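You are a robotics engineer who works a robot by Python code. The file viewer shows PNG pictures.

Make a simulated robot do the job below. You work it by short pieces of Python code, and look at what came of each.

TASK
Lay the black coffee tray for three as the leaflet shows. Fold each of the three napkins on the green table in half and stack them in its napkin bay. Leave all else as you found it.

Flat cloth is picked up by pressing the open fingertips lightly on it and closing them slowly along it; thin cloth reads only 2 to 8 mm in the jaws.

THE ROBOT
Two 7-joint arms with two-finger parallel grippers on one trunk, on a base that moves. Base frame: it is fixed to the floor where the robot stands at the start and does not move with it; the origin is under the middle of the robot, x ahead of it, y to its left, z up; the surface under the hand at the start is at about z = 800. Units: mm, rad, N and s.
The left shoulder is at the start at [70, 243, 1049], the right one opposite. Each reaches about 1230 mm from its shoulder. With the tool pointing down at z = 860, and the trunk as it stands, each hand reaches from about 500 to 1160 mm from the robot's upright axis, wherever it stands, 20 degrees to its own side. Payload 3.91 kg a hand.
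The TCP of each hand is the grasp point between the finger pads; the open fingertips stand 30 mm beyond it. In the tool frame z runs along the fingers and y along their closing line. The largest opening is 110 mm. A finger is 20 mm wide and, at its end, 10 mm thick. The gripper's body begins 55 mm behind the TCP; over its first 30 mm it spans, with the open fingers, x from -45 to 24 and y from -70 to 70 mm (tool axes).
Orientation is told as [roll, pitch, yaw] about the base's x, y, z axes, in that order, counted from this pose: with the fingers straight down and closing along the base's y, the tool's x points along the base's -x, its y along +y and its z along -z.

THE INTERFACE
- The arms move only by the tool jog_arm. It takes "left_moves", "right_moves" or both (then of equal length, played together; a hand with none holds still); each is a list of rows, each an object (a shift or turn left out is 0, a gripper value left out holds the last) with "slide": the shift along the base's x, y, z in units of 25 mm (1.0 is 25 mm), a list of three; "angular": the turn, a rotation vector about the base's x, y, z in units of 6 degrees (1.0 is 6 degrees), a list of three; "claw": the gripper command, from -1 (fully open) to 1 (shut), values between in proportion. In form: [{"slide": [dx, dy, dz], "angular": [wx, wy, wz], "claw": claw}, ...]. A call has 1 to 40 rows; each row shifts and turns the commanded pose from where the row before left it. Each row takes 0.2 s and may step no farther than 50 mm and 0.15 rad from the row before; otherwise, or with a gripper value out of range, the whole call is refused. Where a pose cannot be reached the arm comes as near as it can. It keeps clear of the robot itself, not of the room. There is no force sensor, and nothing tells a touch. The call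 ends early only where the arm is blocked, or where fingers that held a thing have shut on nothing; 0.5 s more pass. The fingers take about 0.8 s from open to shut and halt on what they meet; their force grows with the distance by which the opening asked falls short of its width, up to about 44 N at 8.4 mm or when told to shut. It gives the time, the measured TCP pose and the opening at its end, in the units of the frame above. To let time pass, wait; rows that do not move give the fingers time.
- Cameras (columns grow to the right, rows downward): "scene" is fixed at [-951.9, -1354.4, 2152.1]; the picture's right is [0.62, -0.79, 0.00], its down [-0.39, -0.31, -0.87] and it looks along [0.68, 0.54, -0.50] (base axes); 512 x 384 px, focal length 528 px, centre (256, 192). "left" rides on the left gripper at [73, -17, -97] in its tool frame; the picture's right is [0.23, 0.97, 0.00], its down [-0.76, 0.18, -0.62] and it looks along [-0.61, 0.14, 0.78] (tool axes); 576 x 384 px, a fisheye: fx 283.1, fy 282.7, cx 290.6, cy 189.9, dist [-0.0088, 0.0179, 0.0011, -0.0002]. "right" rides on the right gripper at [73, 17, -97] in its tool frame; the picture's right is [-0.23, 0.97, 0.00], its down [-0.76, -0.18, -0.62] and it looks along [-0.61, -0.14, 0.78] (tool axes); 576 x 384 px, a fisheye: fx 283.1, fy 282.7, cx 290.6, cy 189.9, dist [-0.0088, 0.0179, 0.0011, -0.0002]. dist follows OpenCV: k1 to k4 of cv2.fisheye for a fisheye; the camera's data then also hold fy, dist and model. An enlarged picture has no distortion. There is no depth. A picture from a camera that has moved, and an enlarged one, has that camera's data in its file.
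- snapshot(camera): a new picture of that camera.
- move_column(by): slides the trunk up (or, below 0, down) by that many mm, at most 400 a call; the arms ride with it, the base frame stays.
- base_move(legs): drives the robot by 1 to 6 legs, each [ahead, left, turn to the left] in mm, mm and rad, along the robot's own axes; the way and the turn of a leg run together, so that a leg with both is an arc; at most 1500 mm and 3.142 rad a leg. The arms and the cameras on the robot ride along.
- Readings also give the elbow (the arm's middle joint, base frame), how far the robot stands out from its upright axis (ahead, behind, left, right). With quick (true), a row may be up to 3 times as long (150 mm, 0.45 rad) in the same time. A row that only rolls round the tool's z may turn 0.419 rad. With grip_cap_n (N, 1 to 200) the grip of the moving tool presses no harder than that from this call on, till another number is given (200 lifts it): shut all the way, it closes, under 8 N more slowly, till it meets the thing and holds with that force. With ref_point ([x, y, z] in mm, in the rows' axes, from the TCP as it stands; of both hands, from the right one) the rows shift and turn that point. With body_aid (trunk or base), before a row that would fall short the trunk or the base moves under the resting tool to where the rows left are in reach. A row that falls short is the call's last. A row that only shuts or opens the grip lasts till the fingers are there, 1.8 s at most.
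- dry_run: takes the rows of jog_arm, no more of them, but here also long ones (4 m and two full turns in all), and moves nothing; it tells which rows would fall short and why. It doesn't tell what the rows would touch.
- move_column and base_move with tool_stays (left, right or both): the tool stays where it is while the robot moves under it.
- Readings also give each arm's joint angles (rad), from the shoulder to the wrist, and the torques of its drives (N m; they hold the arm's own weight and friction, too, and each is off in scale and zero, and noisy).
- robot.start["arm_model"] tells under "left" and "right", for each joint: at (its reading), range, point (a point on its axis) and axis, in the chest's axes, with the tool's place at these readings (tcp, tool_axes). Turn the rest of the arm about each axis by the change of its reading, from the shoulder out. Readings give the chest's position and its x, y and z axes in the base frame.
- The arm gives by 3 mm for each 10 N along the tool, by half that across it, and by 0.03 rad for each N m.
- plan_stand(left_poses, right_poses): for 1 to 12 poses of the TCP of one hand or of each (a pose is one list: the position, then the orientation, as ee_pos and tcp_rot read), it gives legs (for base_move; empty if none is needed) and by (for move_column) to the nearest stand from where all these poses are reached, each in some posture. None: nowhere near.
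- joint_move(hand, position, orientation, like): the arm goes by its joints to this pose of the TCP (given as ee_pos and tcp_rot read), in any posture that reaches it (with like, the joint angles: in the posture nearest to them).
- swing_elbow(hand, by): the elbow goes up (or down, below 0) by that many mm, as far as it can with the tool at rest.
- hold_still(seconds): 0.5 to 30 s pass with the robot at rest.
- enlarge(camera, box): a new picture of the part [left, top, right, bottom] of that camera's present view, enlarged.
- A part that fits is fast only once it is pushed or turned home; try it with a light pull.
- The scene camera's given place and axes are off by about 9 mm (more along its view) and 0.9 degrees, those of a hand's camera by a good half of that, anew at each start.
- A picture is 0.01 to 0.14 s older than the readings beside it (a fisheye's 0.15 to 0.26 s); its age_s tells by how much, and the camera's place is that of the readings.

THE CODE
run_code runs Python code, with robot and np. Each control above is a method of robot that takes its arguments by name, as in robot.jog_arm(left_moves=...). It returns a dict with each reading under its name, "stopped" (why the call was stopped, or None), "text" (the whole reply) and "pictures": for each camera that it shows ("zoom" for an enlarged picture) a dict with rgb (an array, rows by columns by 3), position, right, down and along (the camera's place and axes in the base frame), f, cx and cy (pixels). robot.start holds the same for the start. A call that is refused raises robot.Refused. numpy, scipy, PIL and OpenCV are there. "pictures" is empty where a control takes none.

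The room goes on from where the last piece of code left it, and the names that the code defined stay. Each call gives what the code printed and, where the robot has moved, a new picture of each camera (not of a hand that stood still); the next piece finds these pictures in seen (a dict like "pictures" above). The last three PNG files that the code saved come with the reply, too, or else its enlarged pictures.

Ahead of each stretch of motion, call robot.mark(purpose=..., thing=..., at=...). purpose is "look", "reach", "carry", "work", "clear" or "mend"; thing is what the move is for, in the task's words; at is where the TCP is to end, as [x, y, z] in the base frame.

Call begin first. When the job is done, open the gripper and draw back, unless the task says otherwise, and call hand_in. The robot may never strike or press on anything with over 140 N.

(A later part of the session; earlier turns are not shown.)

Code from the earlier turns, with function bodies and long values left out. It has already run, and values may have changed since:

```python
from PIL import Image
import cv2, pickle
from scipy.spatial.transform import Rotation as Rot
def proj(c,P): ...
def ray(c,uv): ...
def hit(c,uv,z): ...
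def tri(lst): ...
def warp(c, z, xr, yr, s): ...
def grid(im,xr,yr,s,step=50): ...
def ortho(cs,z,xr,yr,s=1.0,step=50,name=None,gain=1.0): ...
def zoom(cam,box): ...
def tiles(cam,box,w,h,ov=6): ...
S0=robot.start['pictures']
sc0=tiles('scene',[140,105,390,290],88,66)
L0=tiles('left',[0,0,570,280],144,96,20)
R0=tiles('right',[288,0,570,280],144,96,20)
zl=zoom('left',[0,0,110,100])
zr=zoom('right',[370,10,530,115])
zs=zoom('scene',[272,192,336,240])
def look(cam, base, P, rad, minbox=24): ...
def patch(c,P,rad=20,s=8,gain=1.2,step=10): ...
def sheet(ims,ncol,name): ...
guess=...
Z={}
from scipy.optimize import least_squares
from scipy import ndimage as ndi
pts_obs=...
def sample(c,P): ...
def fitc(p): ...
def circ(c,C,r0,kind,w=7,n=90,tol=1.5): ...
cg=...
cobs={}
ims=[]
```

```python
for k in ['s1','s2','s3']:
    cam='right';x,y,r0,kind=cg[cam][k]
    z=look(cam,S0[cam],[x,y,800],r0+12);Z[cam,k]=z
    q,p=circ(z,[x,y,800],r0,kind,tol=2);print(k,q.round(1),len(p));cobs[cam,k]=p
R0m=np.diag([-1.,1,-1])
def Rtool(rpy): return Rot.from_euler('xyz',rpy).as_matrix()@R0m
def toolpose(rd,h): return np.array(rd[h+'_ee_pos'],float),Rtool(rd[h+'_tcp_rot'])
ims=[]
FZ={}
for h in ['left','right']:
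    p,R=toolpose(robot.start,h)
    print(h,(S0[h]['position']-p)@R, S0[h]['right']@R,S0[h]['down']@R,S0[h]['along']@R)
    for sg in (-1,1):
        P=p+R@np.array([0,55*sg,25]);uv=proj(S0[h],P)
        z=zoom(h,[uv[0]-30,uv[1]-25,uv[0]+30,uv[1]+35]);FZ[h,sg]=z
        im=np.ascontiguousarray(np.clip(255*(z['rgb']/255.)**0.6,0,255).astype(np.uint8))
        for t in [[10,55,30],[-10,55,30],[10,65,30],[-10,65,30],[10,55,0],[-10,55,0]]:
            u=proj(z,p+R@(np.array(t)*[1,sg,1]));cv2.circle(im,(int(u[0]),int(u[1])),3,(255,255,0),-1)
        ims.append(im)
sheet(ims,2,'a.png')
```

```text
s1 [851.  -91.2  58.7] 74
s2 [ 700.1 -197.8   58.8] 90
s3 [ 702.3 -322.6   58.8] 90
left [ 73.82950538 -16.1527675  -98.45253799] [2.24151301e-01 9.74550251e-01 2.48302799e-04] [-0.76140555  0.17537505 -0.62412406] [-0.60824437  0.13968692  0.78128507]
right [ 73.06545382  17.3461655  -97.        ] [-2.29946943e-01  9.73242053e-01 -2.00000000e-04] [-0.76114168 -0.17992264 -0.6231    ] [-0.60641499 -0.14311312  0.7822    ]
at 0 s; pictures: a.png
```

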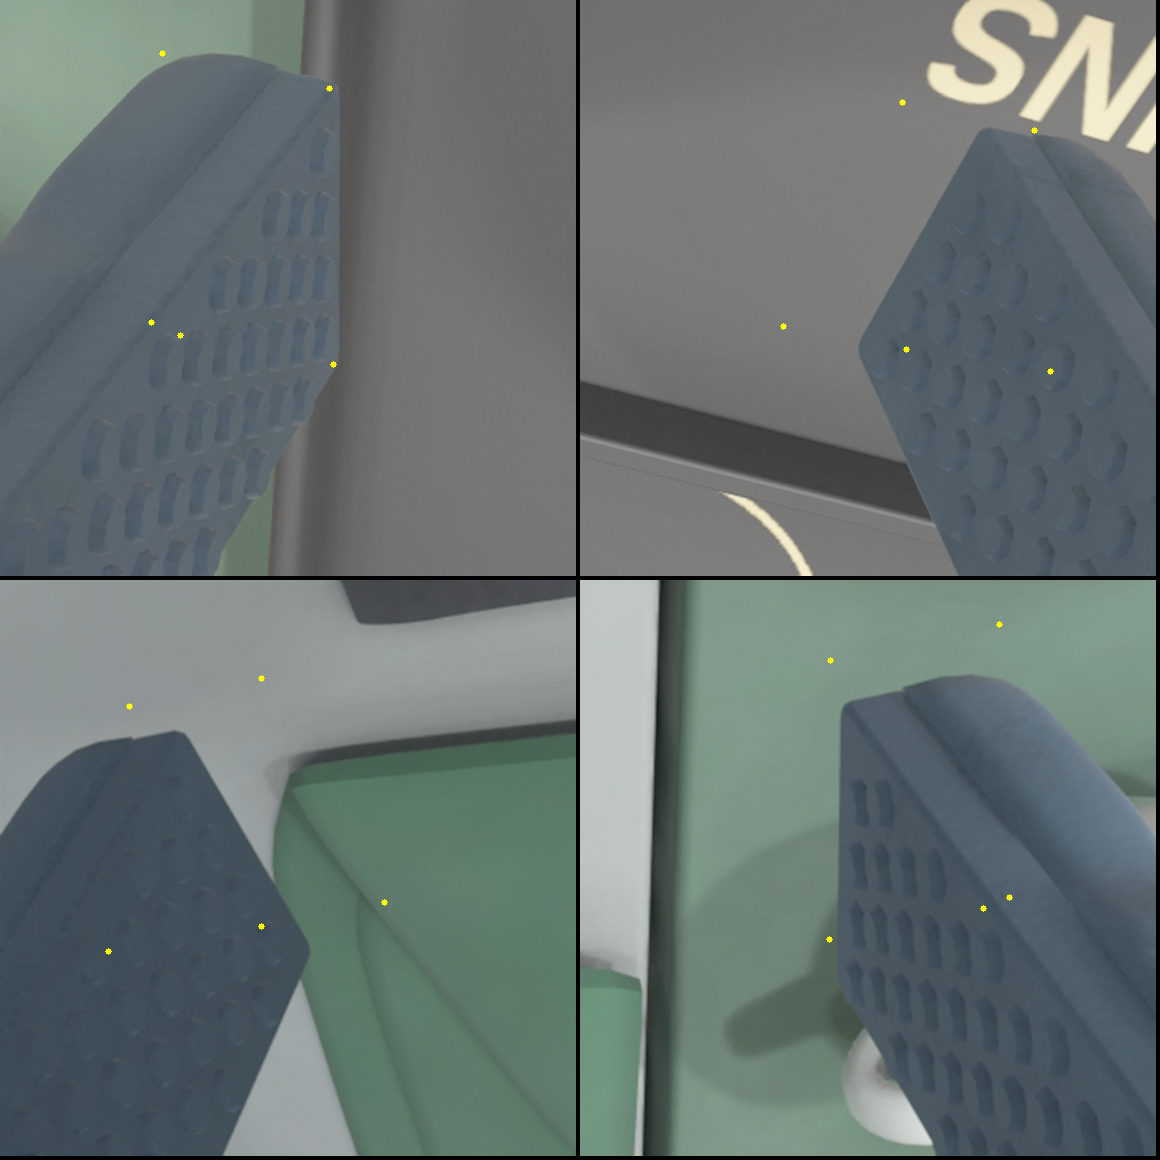

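```python
CAL={'scene':np.zeros(6),'left':np.zeros(6),'right':np.zeros(6)}
def fix(c,name,cal=None):
    k=(CAL if cal is None else cal)[name]
    M=np.stack([c['right'],c['down'],c['along']],1)
    U,_,V=np.linalg.svd(M);M=U@V
    d=dict(c); d['position']=c['position']+M@k[:3]
    M2=M@Rot.from_rotvec(k[3:]/1000).as_matrix()
    d['right'],d['down'],d['along']=M2.T
    return d
def pin(c):
    return dict(position=c['position'],right=c['right'],down=c['down'],along=c['along'],f=1000.,cx=0.,cy=0.)
def camdirs(c,P):
    M=np.stack([c['right'],c['down'],c['along']],1);U,_,V=np.linalg.svd(M);M=U@V
    d=(np.atleast_2d(P)-c['position'])@M; return d/np.linalg.norm(d,axis=1,keepdims=True)
def wdirs(c,d): return d@np.stack([c['right'],c['down'],c['along']],0)
# observations: (viewid, camname, cam, kind, key, dirs)
OBS=[]
def addp(v,cam,c,key,P): OBS.append((v,cam,pin(c),'p',key,camdirs(c,np.array(P,float))))
def addc(v,cam,c,key,P,n=16):
    P=np.array(P);P=P[np.linspace(0,len(P)-1,min(n,len(P))).astype(int)]
    OBS.append((v,cam,pin(c),'c',key,camdirs(c,P)))
for cam in pts_obs:
    for k,p in pts_obs[cam].items(): addp(cam+'0',cam,S0[cam],k,[*p,800])
for (cam,k),p in cobs.items(): addc(cam+'0',cam,S0[cam],k,p)
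FO={('left',-1):[(339,84),(340,358)],('left',1):[(408,125),(277,350)],('right',-1):[(185,149),(311,370)],('right',1):[(262,124),(257,405)]}
FOBS=[]
for (h,sg),l in FO.items():
    z=FZ[h,sg]
    for sx,uv in zip((1,-1),l):
        FOBS.append((h,sg,sx,55,camdirs(z,z['position']+100*ray(z,uv))[0]))
MOUNT={'left':dict(position=np.array([73,-17,-97.]),right=np.array([0.2279,0.9737,0]),down=np.array([-0.7616,0.1783,-0.623]),along=np.array([-0.6066,0.142,0.7822])),
       'right':dict(position=np.array([73,17,-97.]),right=np.array([-0.2279,0.9737,0]),down=np.array([-0.7616,-0.1783,-0.623]),along=np.array([-0.6066,-0.142,0.7822]))}
def zkey(k):
    if k[0]=='g': return 'ztray'
    if k[0]=='s': return 'zsau'
    if k[0]=='k': return 'zcup'
    return 'ztab'
def rkey(k): return {'gA':'rG','gB':'rG','gC':'rG','gD':'rg','gE':'rg'}.get(k,'r'+k[0])
def BA(verbose=True,init={}):
    names={};x0=[]
    def add(n,v):
        if n not in names:
            v=np.atleast_1d(init.get(n,v));names[n]=slice(len(x0),len(x0)+len(v));x0.extend(v)
    for c in CAL: add(c,CAL[c])
    add('fing',[0,0,0]);add('ztab',800);add('ztray',803);add('zsau',818)
    for v,cam,c,kind,k,d in OBS:
        add(zkey(k),860)
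        if cam!='scene': add('v'+v,np.zeros(6))
        cc=fix(c,cam);w=wdirs(cc,d);zz=x0[names[zkey(k)].start];P=cc['position']+w*((zz-cc['position'][2])/w[:,2])[:,None]
        if kind=='p': add(k,P[0,:2])
        else:
            q,_=fitc(P);add(k,q[:2]);add(rkey(k),q[2])
    def res(x,det=False):
        g=lambda n:x[names[n]]
        cal={c:g(c) for c in CAL};out=[];D=[]
        out+= [g('scene')/[5,5,9,9,9,9],g('left')/[3,3,4,5.5,5.5,5.5],g('right')/[3,3,4,5.5,5.5,5.5],g('fing')/[1,3,2],(g('ztab')-801)/5]
        for n in names:
            if n[0]=='v': out.append(g(n)/[.6,.6,.6,1.5,1.5,1.5])
        for v,cam,c,kind,k,d in OBS:
            cc=fix(c,cam,cal if cam=='scene' else {cam:cal[cam]+g('v'+v)});w=wdirs(cc,d);zz=g(zkey(k))[0]
            P=cc['position']+w*((zz-cc['position'][2])/w[:,2])[:,None]
            if kind=='p': e=P[0,:2]-g(k);sg=0.6 if cam=='scene' else 0.35
            else: e=np.hypot(*(P[:,:2]-g(k)).T)-g(rkey(k));sg=1.2 if cam=='scene' else 0.7
            out.append(e/sg);D.append((v,k,np.sqrt((e**2).mean()).round(2)))
        f=g('fing')
        for h,sg,sx,half,d in FOBS:
            cc=fix(MOUNT[h],h,cal);w=wdirs(cc,d);T=np.array([sx*(10+f[0]),sg*(half+f[1]),30+f[2]])
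            e=np.cross(T-cc['position'],w);out.append(e/0.4);D.append((h,'f',np.linalg.norm(e).round(2)))
        return D if det else np.concatenate(out)
    r=least_squares(res,np.array(x0,float),loss='soft_l1',x_scale='jac')
    sd=np.sqrt(np.diag(np.linalg.pinv(r.jac.T@r.jac)))
    sol={n:r.x[s] for n,s in names.items()}
    if verbose:
        for n,s in names.items(): print(n,r.x[s].round(1),'+-',sd[s].round(1))
        print([(a,b,float(c)) for a,b,c in res(r.x,True) if c>0.5], r.cost)
    return sol
np.set_printoptions(suppress=True,linewidth=150)
sol=BA()
```

```text
scene [ -0.7  -0.5  -9.   -9.9 -16.4 -16.5] +- [3.6 3.  5.5 1.1 1.5 1.3]
left [-3.4  0.9  0.9  8.   5.3 -3. ] +- [0.4 1.1 2.6 2.3 2.  1.8]
right [ 2.6 -3.8  2.1 -2.9  0.3 -0.9] +- [0.4 1.1 2.6 2.4 2.  1.8]
fing [-0.1  2.  -0.2] +- [0.3 1.2 1.8]
ztab [804.9] +- [2.7]
ztray [810.] +- [2.7]
zsau [818.8] +- [2.7]
pFL [664.7 418.8] +- [1.9 1.8]
pFR [643.9 170.8] +- [1.8 1.1]
cFL [646.6 148.5] +- [1.7 1.1]
cFR [ 625.4 -100.1] +- [1.6 0.7]
oFL [ 628.  -122.3] +- [1.6 0.6]
oNR [ 356.1 -347.1] +- [1.5 1.1]
vleft0 [-0.1 -0.2  0.3  0.5  0.2 -0.1] +- [0.6 0.6 0.6 1.6 1.5 1.4]
vright0 [ 0.1  0.1 -0.2 -0.3 -0.   0.3] +- [0.6 0.6 0.6 1.5 1.4 1.4]
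oFR [ 607.  -370.8] +- [1.6 0.7]
gA [898.9 346.7] +- [2.3 1.6]
rG [56.2] +- [0.2]
gB [889.1 202.2] +- [2.2 1.2]
gC [879.5  57.9] +- [2.1 0.9]
gD [763.9  51.1] +- [1.9 0.8]
rg [30.3] +- [0.1]
gE [691.3  56. ] +- [1.8 0.8]
s1 [ 834.9 -111.8] +- [2.  0.7]
rs [55.2] +- [0.2]
s2 [ 693.  -212.1] +- [1.7 0.6]
s3 [ 695.2 -329.1] +- [1.7 0.6]
[] 16.471826017196552
at 0 s; pictures: none, as the robot has not moved
```

```python
for c in CAL: CAL[c]=sol[c].copy()
def F(l,n): return [fix(c,n) for c in l]
scF=F([S0['scene']]+sc0,'scene');LF=F([S0['left']]+L0,'left');RF=F([S0['right']]+R0,'right')
xr=(600,1100);yr=(-420,40)
ims=[]
for cs in (scF,LF,RF):
    raw=ortho(cs,865,xr,yr,1.0,step=0); ims.append(grid(raw,xr,yr,1.0,50))
sheet(ims,3,'a.png')
ims=[]
for cs in (scF,LF,RF):
    raw=ortho(cs,805,xr,yr,1.0,step=0); ims.append(grid(raw,xr,yr,1.0,50))
sheet(ims,3,'b.png')
z=zoom('scene',[290,170,354,218]);ZS1=z
Image.fromarray(z['rgb']).resize((1280,960),Image.LANCZOS).save('c.png')
```

```text
at 0 s; pictures: a.png, b.png, c.png
```

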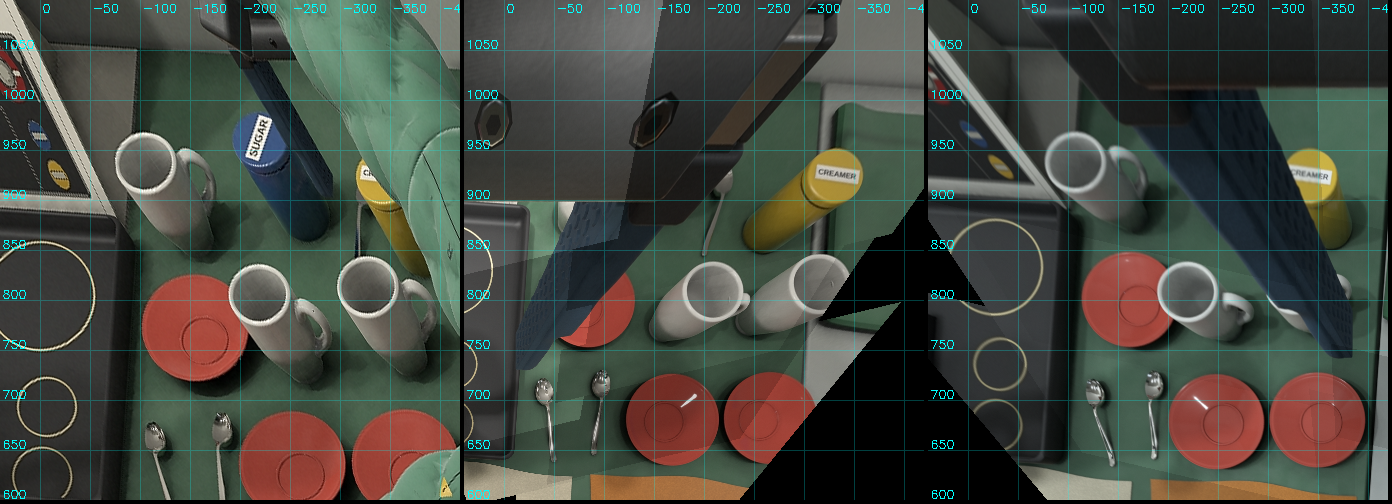

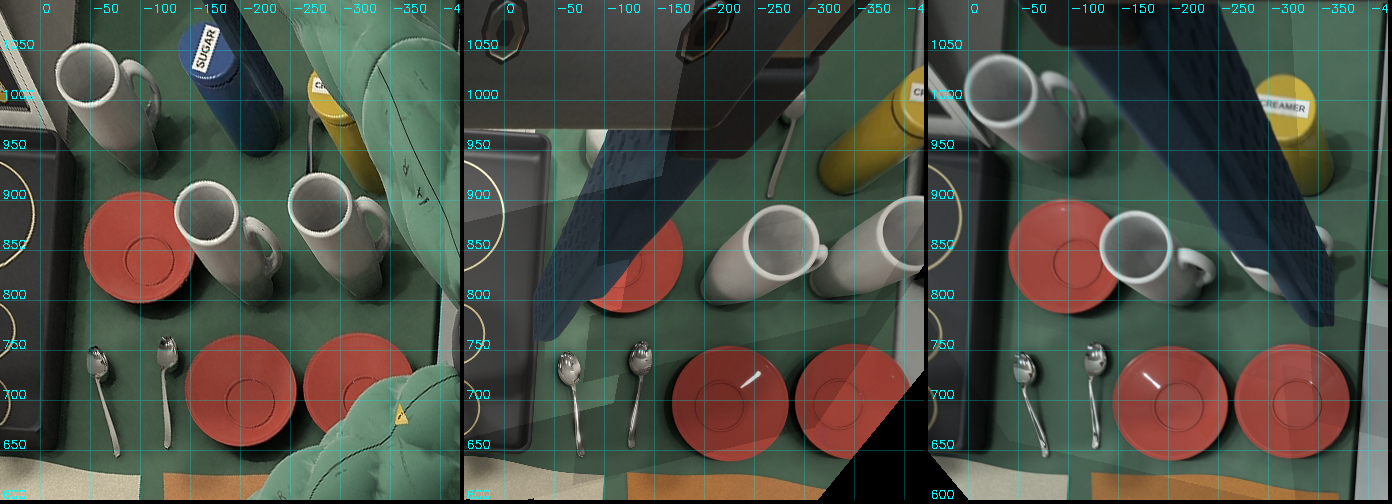

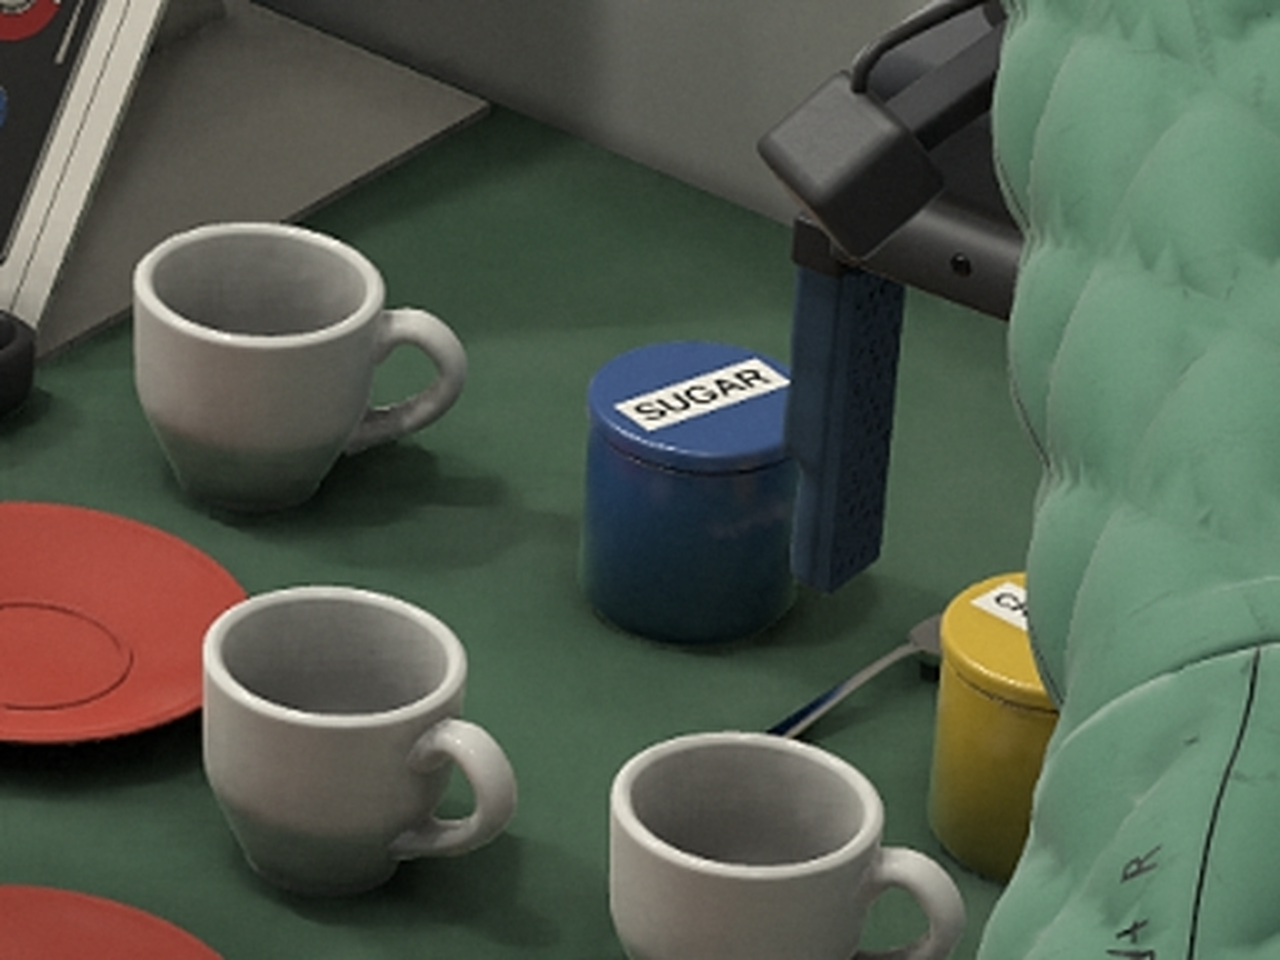

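```python
xr=(620,1020);yr=(-60,480)
ims=[]
for cs,zz in ((scF,810),(LF,810),(scF,828),(LF,828)):
    raw=ortho(cs,zz,xr,yr,1.35,step=0); raw=np.clip(255*(raw/255.)**0.6,0,255).astype(np.uint8); ims.append(grid(raw,xr,yr,1.35,50))
sheet(ims,2,'a.png')
z=zoom('scene',[268,154,300,186]);ZL=z
Image.fromarray(z['rgb']).resize((1024,1024*z['rgb'].shape[0]//z['rgb'].shape[1]),Image.LANCZOS).save('b.png');print(z['rgb'].shape)
```

```text
(384, 512, 3)
at 0 s; pictures: a.png, b.png
```

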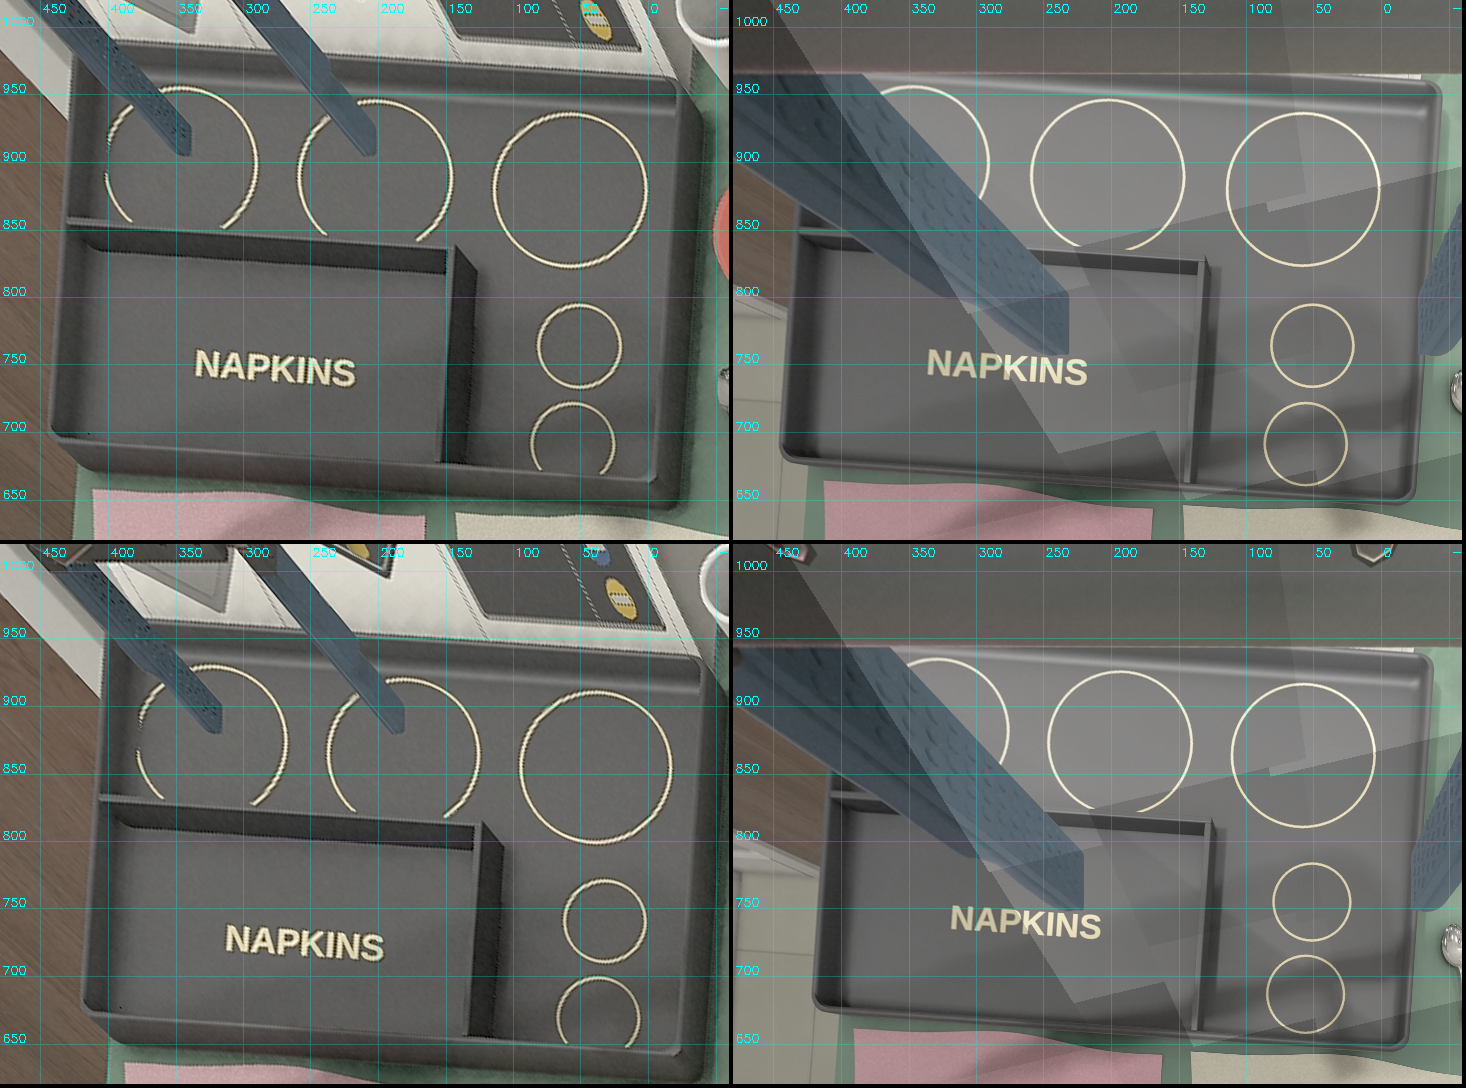

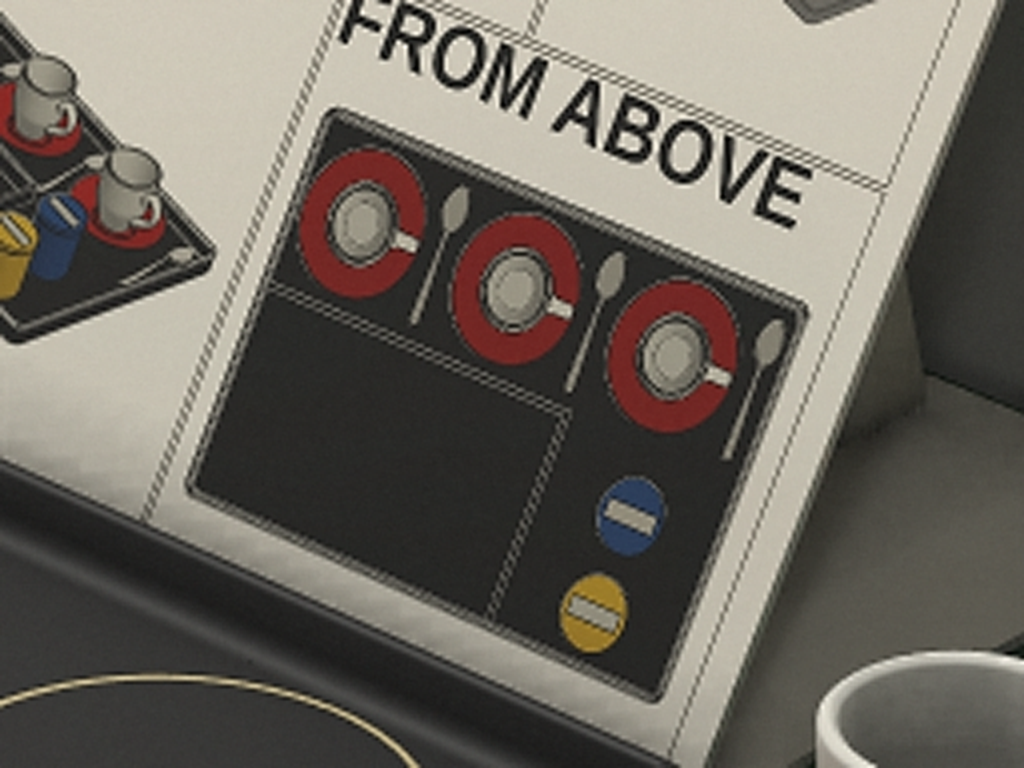

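```python
def trayframe():
    global TO,TU,TV,TYAW
    TO=sol['gC'].copy(); TV=(sol['gA']-sol['gC']);TV/=np.linalg.norm(TV);TU=np.array([TV[1],-TV[0]]);TYAW=np.arctan2(TU[1],TU[0])
trayframe()
def T2W(u,v): return TO+u*TU+v*TV
def W2T(p): d=np.array(p)[...,:2]-TO; return np.stack([d@TU,d@TV],-1)
def intray(c):
    M=np.array([[TU[0],TU[1],0],[TV[0],TV[1],0],[0,0,1]]);d=dict(c)
    d['position']=M@(c['position']-[*TO,0])
    for k in ('right','down','along'): d[k]=M@c[k]
    return d
print(np.degrees(TYAW),{k:W2T(sol[k]).round(1) for k in ['gA','gB','gC','gD','gE']})
xr=(-250,100);yr=(-110,390);s=1.45
ims=[]
for cs,zz in ((scF,824),(LF,824),(LF,810)):
    raw=ortho([intray(c) for c in cs],zz,xr,yr,s,step=0); raw=np.clip(255*(raw/255.)**0.6,0,255).astype(np.uint8); ims.append(grid(raw,xr,yr,s,20))
src=np.float32([(329,103),(813,306),(658,707),(183,491)])/2
dst=np.float32([(68,357),(68,-92),(-226,-92),(-226,357)])
d2=np.float32([((yr[1]-v)*s,(xr[1]-u)*s) for u,v in dst])
H=cv2.getPerspectiveTransform(src,d2)
w=cv2.warpPerspective(ZL['rgb'],H,(ims[0].shape[1],ims[0].shape[0]),flags=cv2.INTER_CUBIC)
ims.append(grid(np.clip(255*(w/255.)**0.7,0,255).astype(np.uint8),xr,yr,s,20))
sheet(ims,2,'a.png')
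```

```text
-3.847867598487511 {'gA': array([  0. , 289.5]), 'gB': array([ -0.1, 144.6]), 'gC': array([0., 0.]), 'gD': array([-114.9,  -14.5]), 'gE': array([-187.7,  -14.5])}
at 0 s; pictures: a.png
```

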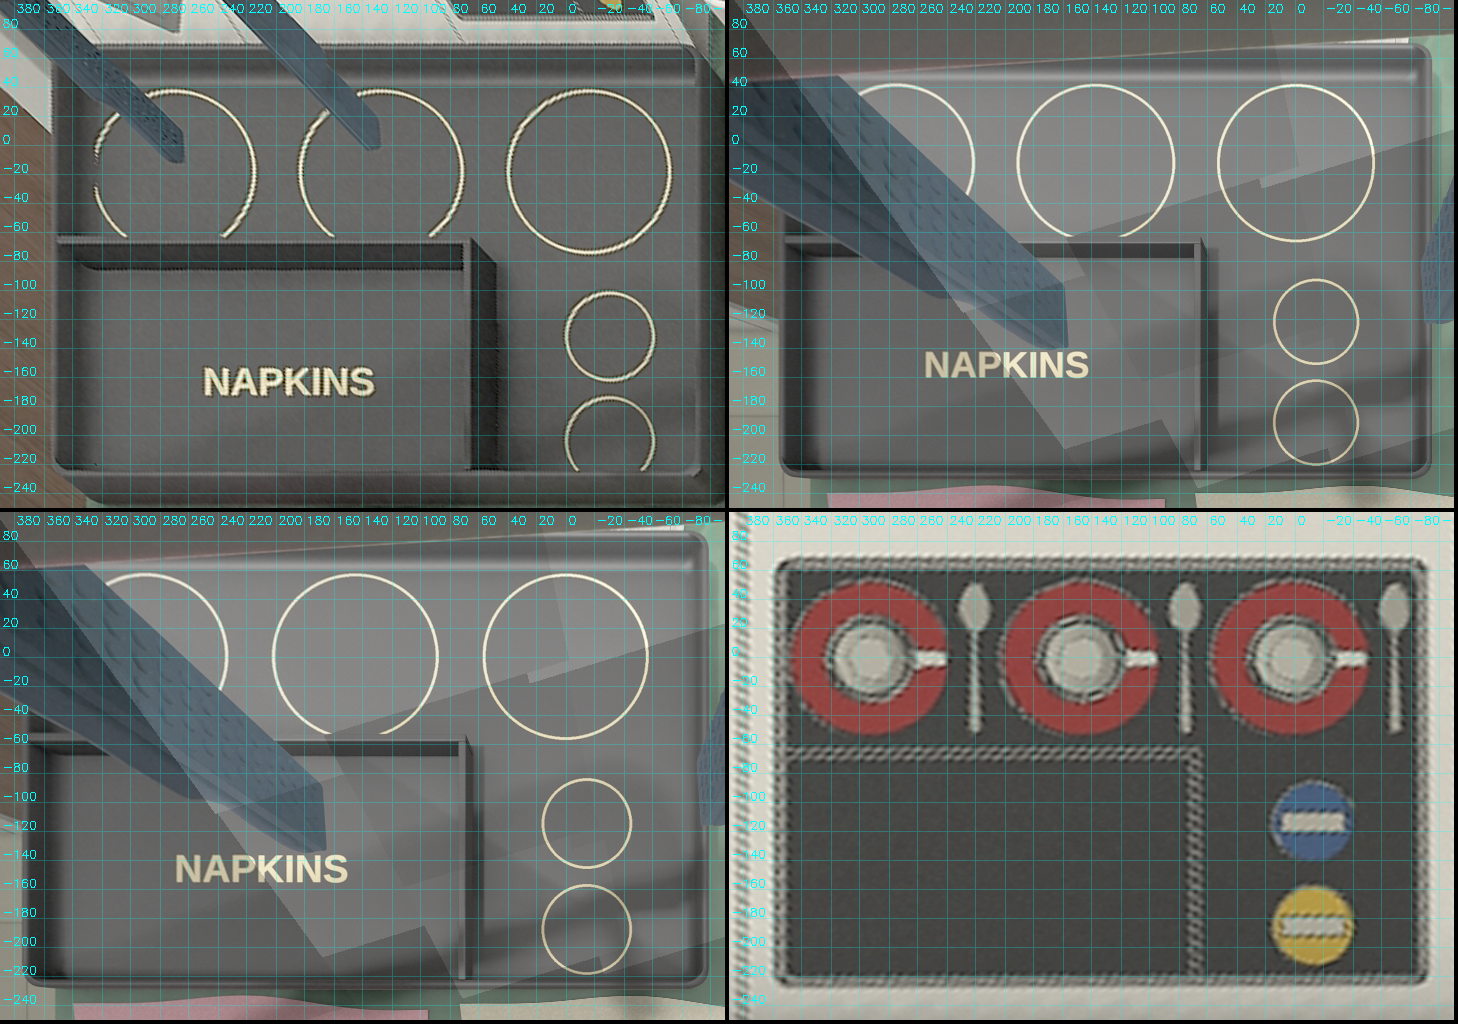

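```python
def RZ(yaw,roll=0,pitch=0): return Rot.from_euler('xyz',[roll,pitch,yaw],degrees=True)
LAST=dict(robot.start)
CMD={h:dict(p=np.array(robot.start[h+'_ee_pos'],float),r=Rot.from_euler('xyz',robot.start[h+'_tcp_rot']),w=110.) for h in ('left','right')}
def W(p=None,r=None,w=None,v=200,b=40): return dict(p=p,r=r,w=w,v=v,b=b)
def dense(st,wps):
    P=[np.array(st['p'],float)];R=[st['r']];Wd=[st['w']];V=[];B=[0]
    for q in wps:
        P.append(P[-1] if q['p'] is None else np.array(q['p'],float))
        r=q['r'];R.append(R[-1] if r is None else (r if isinstance(r,Rot) else RZ(r)))
        Wd.append(Wd[-1] if q['w'] is None else q['w']);V.append(q['v']);B.append(q['b'])
    rv=[np.zeros(3)]+[(r*R[0].inv()).as_rotvec() for r in R[1:]]
    X=np.array([np.r_[p,r,w] for p,r,w in zip(P,rv,Wd)])
    n=len(X);L=[max(np.linalg.norm(P[i+1]-P[i]),1e-6) for i in range(n-1)]
    pts=[X[0]];vs=[V[0]];cur=X[0]
    for i in range(1,n):
        if i<n-1 and B[i]>0:
            fa=min(B[i]/L[i-1],0.5 if i>1 else 0.8);fb=min(B[i]/L[i],0.5 if i<n-2 else 0.8)
            a=X[i]+(X[i-1]-X[i])*fa;c=X[i]+(X[i+1]-X[i])*fb
        else: a=c=X[i]
        for t in np.linspace(0,1,41)[1:]: pts.append(cur+(a-cur)*t);vs.append(V[i-1])
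        if a is not c and not np.allclose(a,c):
            for t in np.linspace(0,1,31)[1:]: pts.append((1-t)**2*a+2*t*(1-t)*X[i]+t*t*c);vs.append(V[i-1]*(1-t)+V[i]*t)
        cur=c
    return np.array(pts),np.array(vs),R[0]
def timed(st,wps,acc=450,wmax=0.62):
    X,vs,R0=dense(st,wps);d=np.diff(X,axis=0)
    vv=vs[1:]
    ds=np.maximum.reduce([np.linalg.norm(d[:,:3],axis=1),np.linalg.norm(d[:,3:6],axis=1)/wmax*vv,abs(d[:,6])/130*vv,np.full(len(d),1e-6)])
    v=vs.astype(float).copy();v[0]=v[-1]=0
    for i in range(len(ds)): v[i+1]=min(v[i+1],np.sqrt(v[i]**2+2*acc*ds[i]))
    for i in range(len(ds)-1,-1,-1): v[i]=min(v[i],np.sqrt(v[i+1]**2+2*acc*ds[i]))
    t=np.r_[0,np.cumsum(2*ds/np.maximum(v[1:]+v[:-1],1e-6))]
    return X,t,R0
def samp(tr,N):
    X,t,R0=tr;tt=np.linspace(0,t[-1],N+1)[1:]
    Y=np.stack([np.interp(tt,t,X[:,j]) for j in range(7)],1)
    return [dict(p=y[:3],r=Rot.from_rotvec(y[3:6])*R0,w=y[6]) for y in Y]
def torows(st,S):
    rows=[];a=st
    for s in S:
        rows.append(dict(slide=[float(x) for x in (s['p']-a['p'])/25],angular=[float(x) for x in np.degrees((s['r']*a['r'].inv()).as_rotvec())/6],claw=float(np.clip(1-s['w']/55,-1,1))));a=s
    return rows
def plan(left=None,right=None,st=None,sync=True,**kw):
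    st=st or CMD
    tr={h:timed(st[h],w,**kw) for h,w in (('left',left),('right',right)) if w}
    Ns={h:max(1,int(np.ceil(t[1][-1]/0.2))) for h,t in tr.items()};N=max(Ns.values())
    S={h:samp(t,N if sync else Ns[h]) for h,t in tr.items()}
    for h in S: S[h]+= [S[h][-1]]*(N-len(S[h]))
    return S
def cat(*Ss):
    hs=set().union(*Ss);out={h:[] for h in hs};cur={h:CMD[h] for h in hs}
    for S in Ss:
        N=len(next(iter(S.values())))
        for h in hs:
            l=S.get(h,[cur[h]]*N);out[h]+=l;cur[h]=l[-1]
    return out
def endst(S,st=None):
    d=dict(st or CMD);d.update({h:S[h][-1] for h in S});return d
def report(r):
    for h in ('left','right'):
        e=np.array(r[h+'_ee_pos'])-CMD[h]['p'];er=np.degrees((Rot.from_euler('xyz',r[h+'_tcp_rot'])*CMD[h]['r'].inv()).as_rotvec())
        print(h,r[h+'_ee_pos'],np.degrees(r[h+'_tcp_rot']).round(1),'w',r[h+'_gripper_width'],'err',e.round(1),er.round(2),'elbow',r[h+'_elbow'])
    print('t',r['time_s'],'stopped',r['stopped'],'chest',r['chest position'])
def run(S,quiet=False,**kw):
    global LAST
    N=len(next(iter(S.values())))
    for i in range(0,N,40):
        a={h+'_moves':torows(CMD[h],S[h][i:i+40]) for h in S}
        r=robot.jog_arm(**a,**kw);LAST=r
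        for h in S: CMD[h]=dict(S[h][i:i+40][-1])
        if r['stopped']: print('STOPPED',r['text']);break
    if not quiet: report(r)
    return r
def dry(S):
    N=len(next(iter(S.values())));k=int(np.ceil(N/40))
    idx=sorted(set(list(range(k-1,N,k))+[N-1]))[-40:]
    r=robot.dry_run(**{h+'_moves':torows(CMD[h],[S[h][i] for i in idx]) for h in S});print(N,'rows:',r['text']);return r
def go(left=None,right=None,cap=None,**kw):
    S=plan(left,right,**kw);return run(S,**({'grip_cap_n':cap} if cap else {}))
def grip(left=None,right=None,n=1,cap=None):
    S={h:[dict(CMD[h],w=CMD[h]['w']+(w-CMD[h]['w'])*(i+1)/n) for i in range(n)] for h,w in (('left',left),('right',right)) if w is not None}
    return run(S,**({'grip_cap_n':cap} if cap else {}))
def xdir(yaw): a=np.radians(yaw);return np.array([-np.cos(a),-np.sin(a)])
def ydir(yaw): a=np.radians(yaw);return np.array([-np.sin(a),np.cos(a)])
s1=sol['s1'];A=sol['gA']
S=plan(left=[W([*(s1+35*xdir(45)),930],45),W([*(s1+18*xdir(45)),839]),W([*(s1+18*xdir(45)),930]),W([*(A+18*xdir(24)),900],24),W([*(A+18*xdir(24)),845]),W([880,347,980]),W([935,-103,950],90),W([935,-103,860],90)])
dry(S)
S=plan(left=[W([700,400,1020],0)],right=[W([693,-212,900],30),W([693,-212,840]),W([693,-212,900]),W([880,202,900],0),W([880,202,845]),W([880,100,960]),W([960,-275,950],0),W([960,-275,837],0)])
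dry(S)
```

```text
40 rows: every row is in reach
40 rows: every row is in reach
at 0 s; pictures: scene
```

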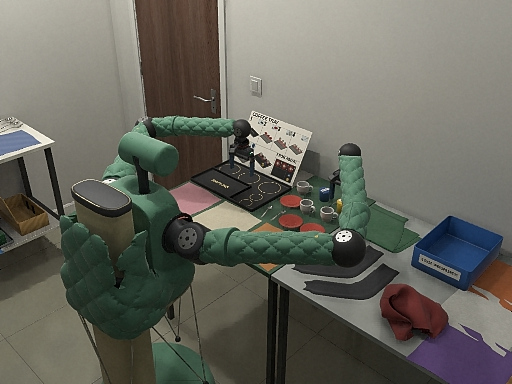

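```python
p=[*(s1+32*xdir(45)),905]
robot.mark(purpose='reach',thing='saucer',at=[float(x) for x in p])
r=go(left=[W([p[0]-10,p[1]+15,950],45,b=60),W(p,45,v=120)])
print(r['text'])
```

```text
left [811.9, -133.8, 905.9] [-0.2 -0.1 44.9] w 110.0 err [-0.3  0.6  0.9] [-0.08 -0.24 -0.08] elbow [603.0, 331.0, 1089.0]
right [662.8, -493.0, 1066.5] [0.  0.1 0.1] w 110.0 err [-0.1  0.3  0. ] [-0.    0.11 -0.  ] elbow [229.0, -744.0, 1181.0]
t 3.2 stopped None chest [9.9, -4.3, 1049.3]
time_s: 3.2
left_ee_pos: [811.9, -133.8, 905.9]
left_tcp_rot: [-0.004, -0.002, 0.784]
left_gripper_width: 110.0
left_joint angles: [1.642, 0.232, -1.567, 1.47, 1.627, -1.588, 2.023]
left_joint torques: [55.8, 3.36, 21.31, 0.12, -0.08, -0.5, 0.58]
left_elbow: [603.0, 331.0, 1089.0]
right_ee_pos: [662.8, -493.0, 1066.5]
right_tcp_rot: [0.0, 0.002, 0.002]
right_gripper_width: 110.0
right_joint angles: [2.346, 1.243, -2.077, 1.899, -1.283, 1.714, -2.527]
right_joint torques: [34.18, -24.02, 14.97, -3.53, 0.04, 0.21, 0.29]
right_elbow: [229.0, -744.0, 1181.0]
left joints allow a turn about the tool's z of: [4.887, -1.047]
trunk travel left (down, up): [-494.0, 446.0]
robot x, y, heading: [2.1, -0.9, 0.0]
stands out: [870.0, 270.0, 400.0, 840.0]
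chest position: [9.9, -4.3, 1049.3]
chest axes: [[1.0, 0.0001, -0.0094], [-0.0001, 1.0, 0.0041], [0.0094, -0.0041, 0.9999]]
at 3 s; pictures: scene, left
```

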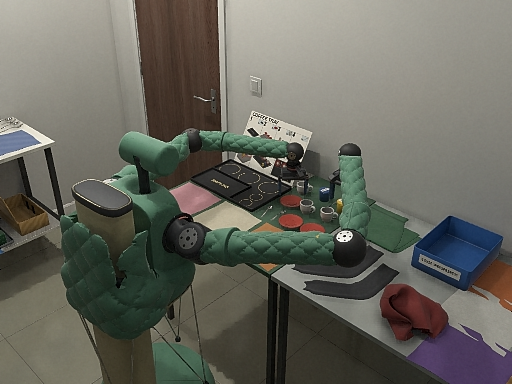

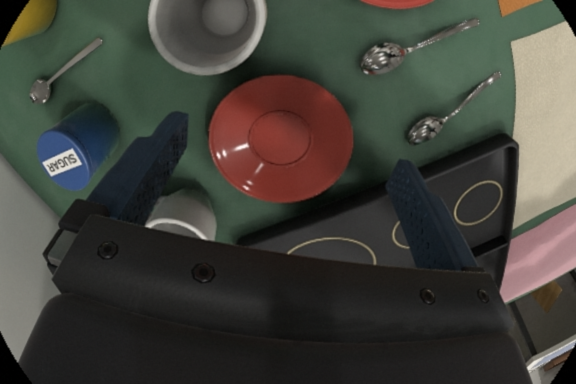

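```python
def view(h):
    c=robot.snapshot(camera=h)['pictures'][h];return c
def Zof(k): return float(sol[zkey(k)][0])
def lookF(h,base,P,rad):
    z=look(h,fix(base,h),P,rad);return z,fix(z,h)
def obs_circ(v,h,base,k,kind,w=5,add=True):
    C=[*sol[k],Zof(k)];r0=float(sol[rkey(k)][0])
    z,zf=lookF(h,base,C,r0+8)
    q,p=circ(zf,C,r0,kind,w=w,tol=0.8)
    if q is None: print(k,'none');return None
    print(v,k,q.round(1),len(p),'vs',np.round(sol[k],1),round(r0,1))
    if add: OBS.append((v,h,pin(z),'c',k,camdirs(zf,p[np.linspace(0,len(p)-1,min(16,len(p))).astype(int)])))
    im=np.ascontiguousarray(patch(zf,C,70,2,step=0))
    for t in p: cv2.circle(im,(int((C[1]+70-t[1])*2),int((C[0]+70-t[0])*2)),1,(0,255,0),-1)
    return im
L1=seen['left'];p,R=toolpose(LAST,'left');print((L1['position']-p)@R,L1['along']@R,L1['right']@R)
ims=[obs_circ('L1','left',L1,k,kind) for k,kind in (('s1','red'),('gE','gold'),('gC','gold'),('gD','gold'))]
PZ={}
for k in ('cFR','oFL'):
    P=[*sol[k],Zof(k)];z,zf=lookF('left',L1,P,25);PZ[k]=(z,zf);ims.append(patch(zf,P,15,9))
sheet([i for i in ims if i is not None],3,'a.png')
z=zoom('scene',[236,128,284,164]);Image.fromarray(z['rgb']).resize((1024,768),Image.LANCZOS).save('b.png')
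```

```text
[ 72.82506174 -15.9826086  -98.68270671] [-0.60706312  0.1407349   0.78205901] [ 0.22552294  0.97422701 -0.00024794]
L1 s1 [ 836.5 -112.4   55.2] 90 vs [ 834.9 -111.8] 55.2
L1 gE [692.5  56.   30.3] 90 vs [691.3  56. ] 30.3
L1 gC [881.3  57.7  56.4] 35 vs [879.5  57.9] 56.2
L1 gD [765.5  50.9  30.3] 26 vs [763.9  51.1] 30.3
at 3 s; pictures: a.png, b.png
```

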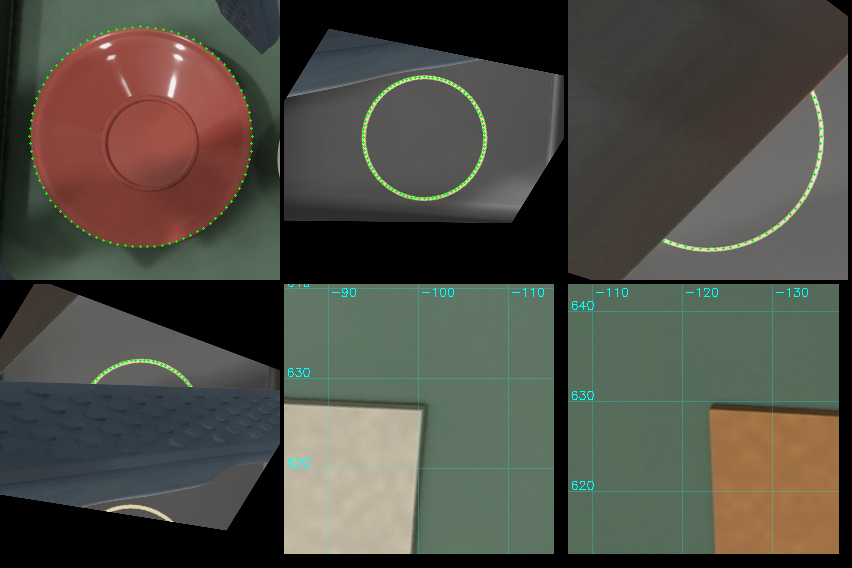

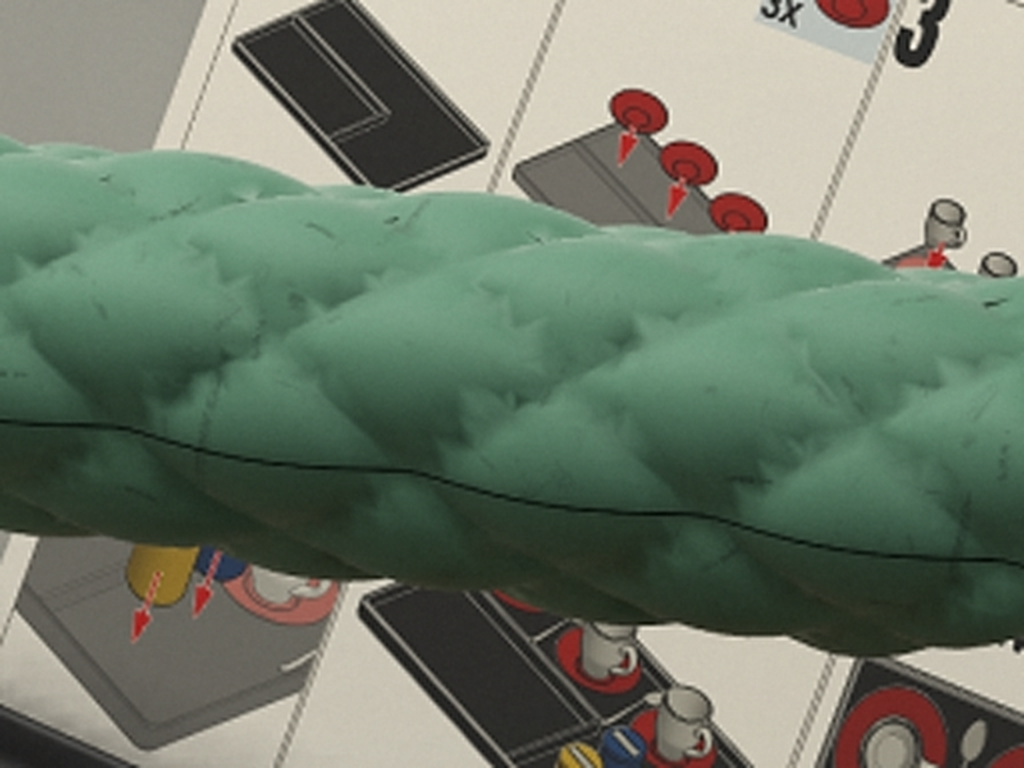

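```python
for k,p in (('cFR',(626.6,-100.5)),('oFL',(629.2,-123.0))):
    z,zf=PZ[k];OBS.append(('L1','left',pin(z),'p',k,camdirs(zf,[*p,Zof(k)])))
MOUNT['left']['position']=np.array([73.3,-16.1,-98.55]);MOUNT['right']['position']=np.array([73.05,17.3,-97.0])
sol=BA(init=sol)
for c in CAL: CAL[c]=sol[c].copy()
trayframe()
L1z=tiles('left',[0,0,540,240],130,110,25)
LF1=F([L1]+L1z,'left')
xr=(620,1020);yr=(-400,0)
ims=[]
for zz in (Zof('pFL')+3,861):
    raw=ortho(LF1,zz,xr,yr,1.8,step=0); ims.append(grid(np.clip(255*(raw/255.)**0.8,0,255).astype(np.uint8),xr,yr,1.8,20))
sheet(ims,2,'a.png')
```

```text
scene [ -0.2   0.6 -10.2  -9.9 -16.  -16.8] +- [3.5 2.9 5.  1.1 1.4 1.2]
left [-4.1  0.5  3.1  8.2  4.7 -3.6] +- [0.4 1.2 2.  1.7 1.9 1.6]
right [ 2.5 -3.4  3.5 -3.8 -0.8 -1.3] +- [0.4 1.2 2.  2.3 1.9 1.7]
fing [-0.2  1.2 -1.4] +- [0.2 0.7 2. ]
ztab [802.8] +- [2.2]
ztray [808.] +- [2.3]
zsau [816.8] +- [2.2]
pFL [666.4 418.8] +- [1.2 1.5]
pFR [645.7 170.6] +- [1.  0.9]
cFL [648.4 148.3] +- [1.  0.9]
cFR [ 627.2 -100.5] +- [0.9 0.6]
oFL [ 629.8 -122.8] +- [0.9 0.6]
oNR [ 357.5 -347.7] +- [1.2 1.1]
vleft0 [ 0.   0.3  0.4 -0.3  0.6  0.1] +- [0.6 0.6 0.6 1.3 1.5 1.2]
vright0 [ 0.1  0.1  0.  -0.4 -0.1  0.2] +- [0.6 0.5 0.6 1.5 1.5 1.4]
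oFR [ 608.6 -371.6] +- [1.  0.6]
gA [901.1 346.8] +- [1.3 1.3]
rG [56.3] +- [0.1]
gB [891.3 202.2] +- [1.2 1. ]
gC [881.7  57.6] +- [1.1 0.8]
gD [765.9  50.8] +- [1.  0.8]
rg [30.3] +- [0.1]
gE [693.1  55.8] +- [0.9 0.7]
s1 [ 837.  -112.2] +- [1.  0.6]
rs [55.3] +- [0.1]
s2 [ 694.9 -212.6] +- [0.9 0.5]
s3 [ 697.1 -329.8] +- [1.  0.6]
vL1 [ 0.4 -0.3 -0.3  0.7  0.2 -0.3] +- [0.7 0.5 0.5 1.5 1.3 1.2]
[] 18.390585387847278
at 3 s; pictures: a.png
```

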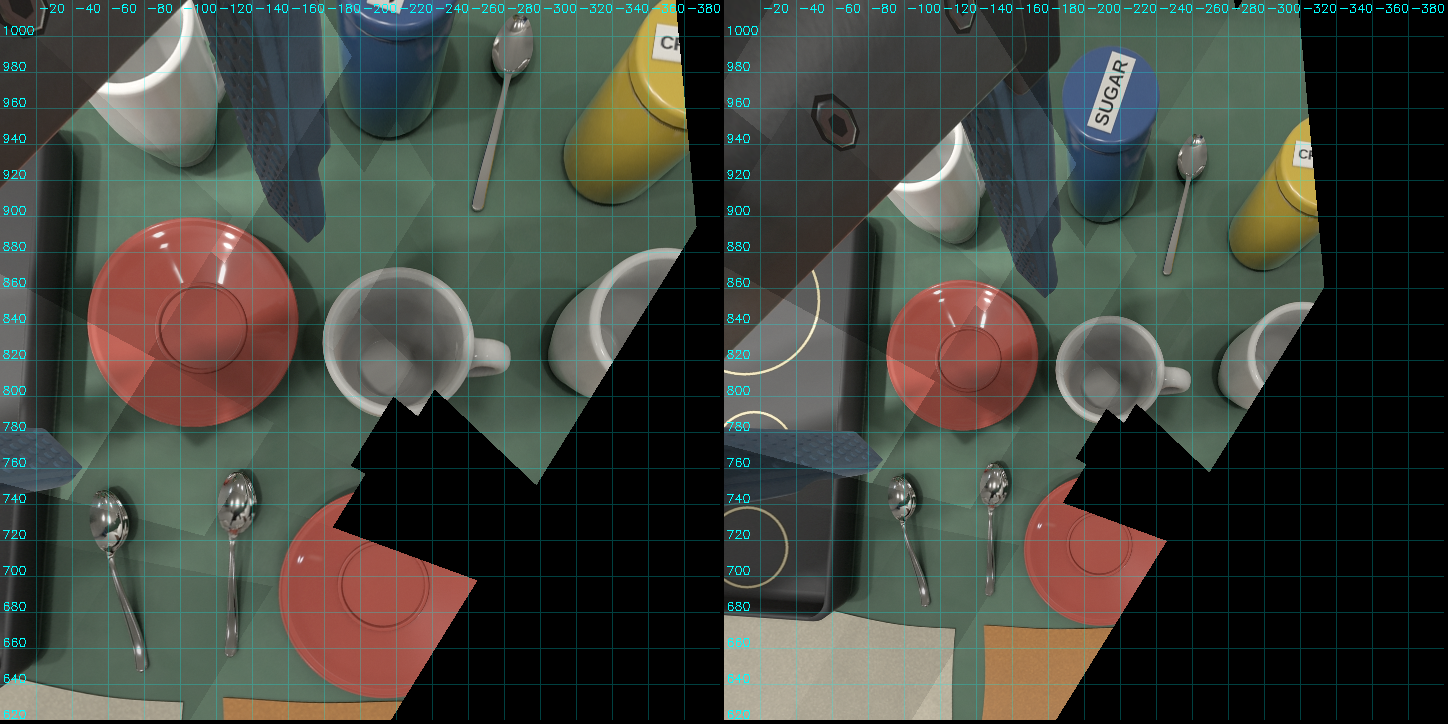

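```python
import inspect
s1=sol['s1']
p=[*(s1+20*xdir(45)),836.5]
robot.mark(purpose='reach',thing='saucer',at=[float(x) for x in p])
r=go(left=[W([*(s1+32*xdir(45)),838],45,v=100,b=14),W(p,45,v=40)])
def intool(c,rd,h):
    p,R=toolpose(rd,h);M=(R@R0m).T # yaw-free frame: x ahead(-tool x), y=tool y, z up, origin TCP
    d=dict(c);d['position']=M@(c['position']-p)
    for k in ('right','down','along'): d[k]=M@c[k]
    return d
def toolview(h,zrel,rad=80,s=5,name='a.png',box=None,base=None):
    base=base or view(h)
    z=zoom(h,box or [150,60,440,280]);zf=intool(fix(z,h),LAST,h)
    if name: ortho([intool(fix(base,h),LAST,h),zf],zrel,(-rad,rad),(-rad,rad),s,step=10,name=name,gain=1.4)
    return zf
zf=toolview('left',-21.5)
q,pp=circ(zf,[20,0,-21.5],55.3,'red',tol=0.8);print(q,len(pp))
```

```text
left [822.4, -125.4, 837.7] [-0.1 -0.1 44.9] w 110.0 err [-0.5  0.9  1.2] [-0.   -0.16 -0.08] elbow [604.0, 334.0, 1053.0]
right [662.6, -493.0, 1066.7] [0.  0.  0.1] w 110.0 err [-0.3  0.3  0.2] [0. 0. 0.] elbow [229.0, -744.0, 1182.0]
t 4.9 stopped None chest [9.9, -4.2, 1051.7]
[21.0646693  -1.28824387 55.07872418] 81
at 5 s; pictures: scene, left, a.png
```

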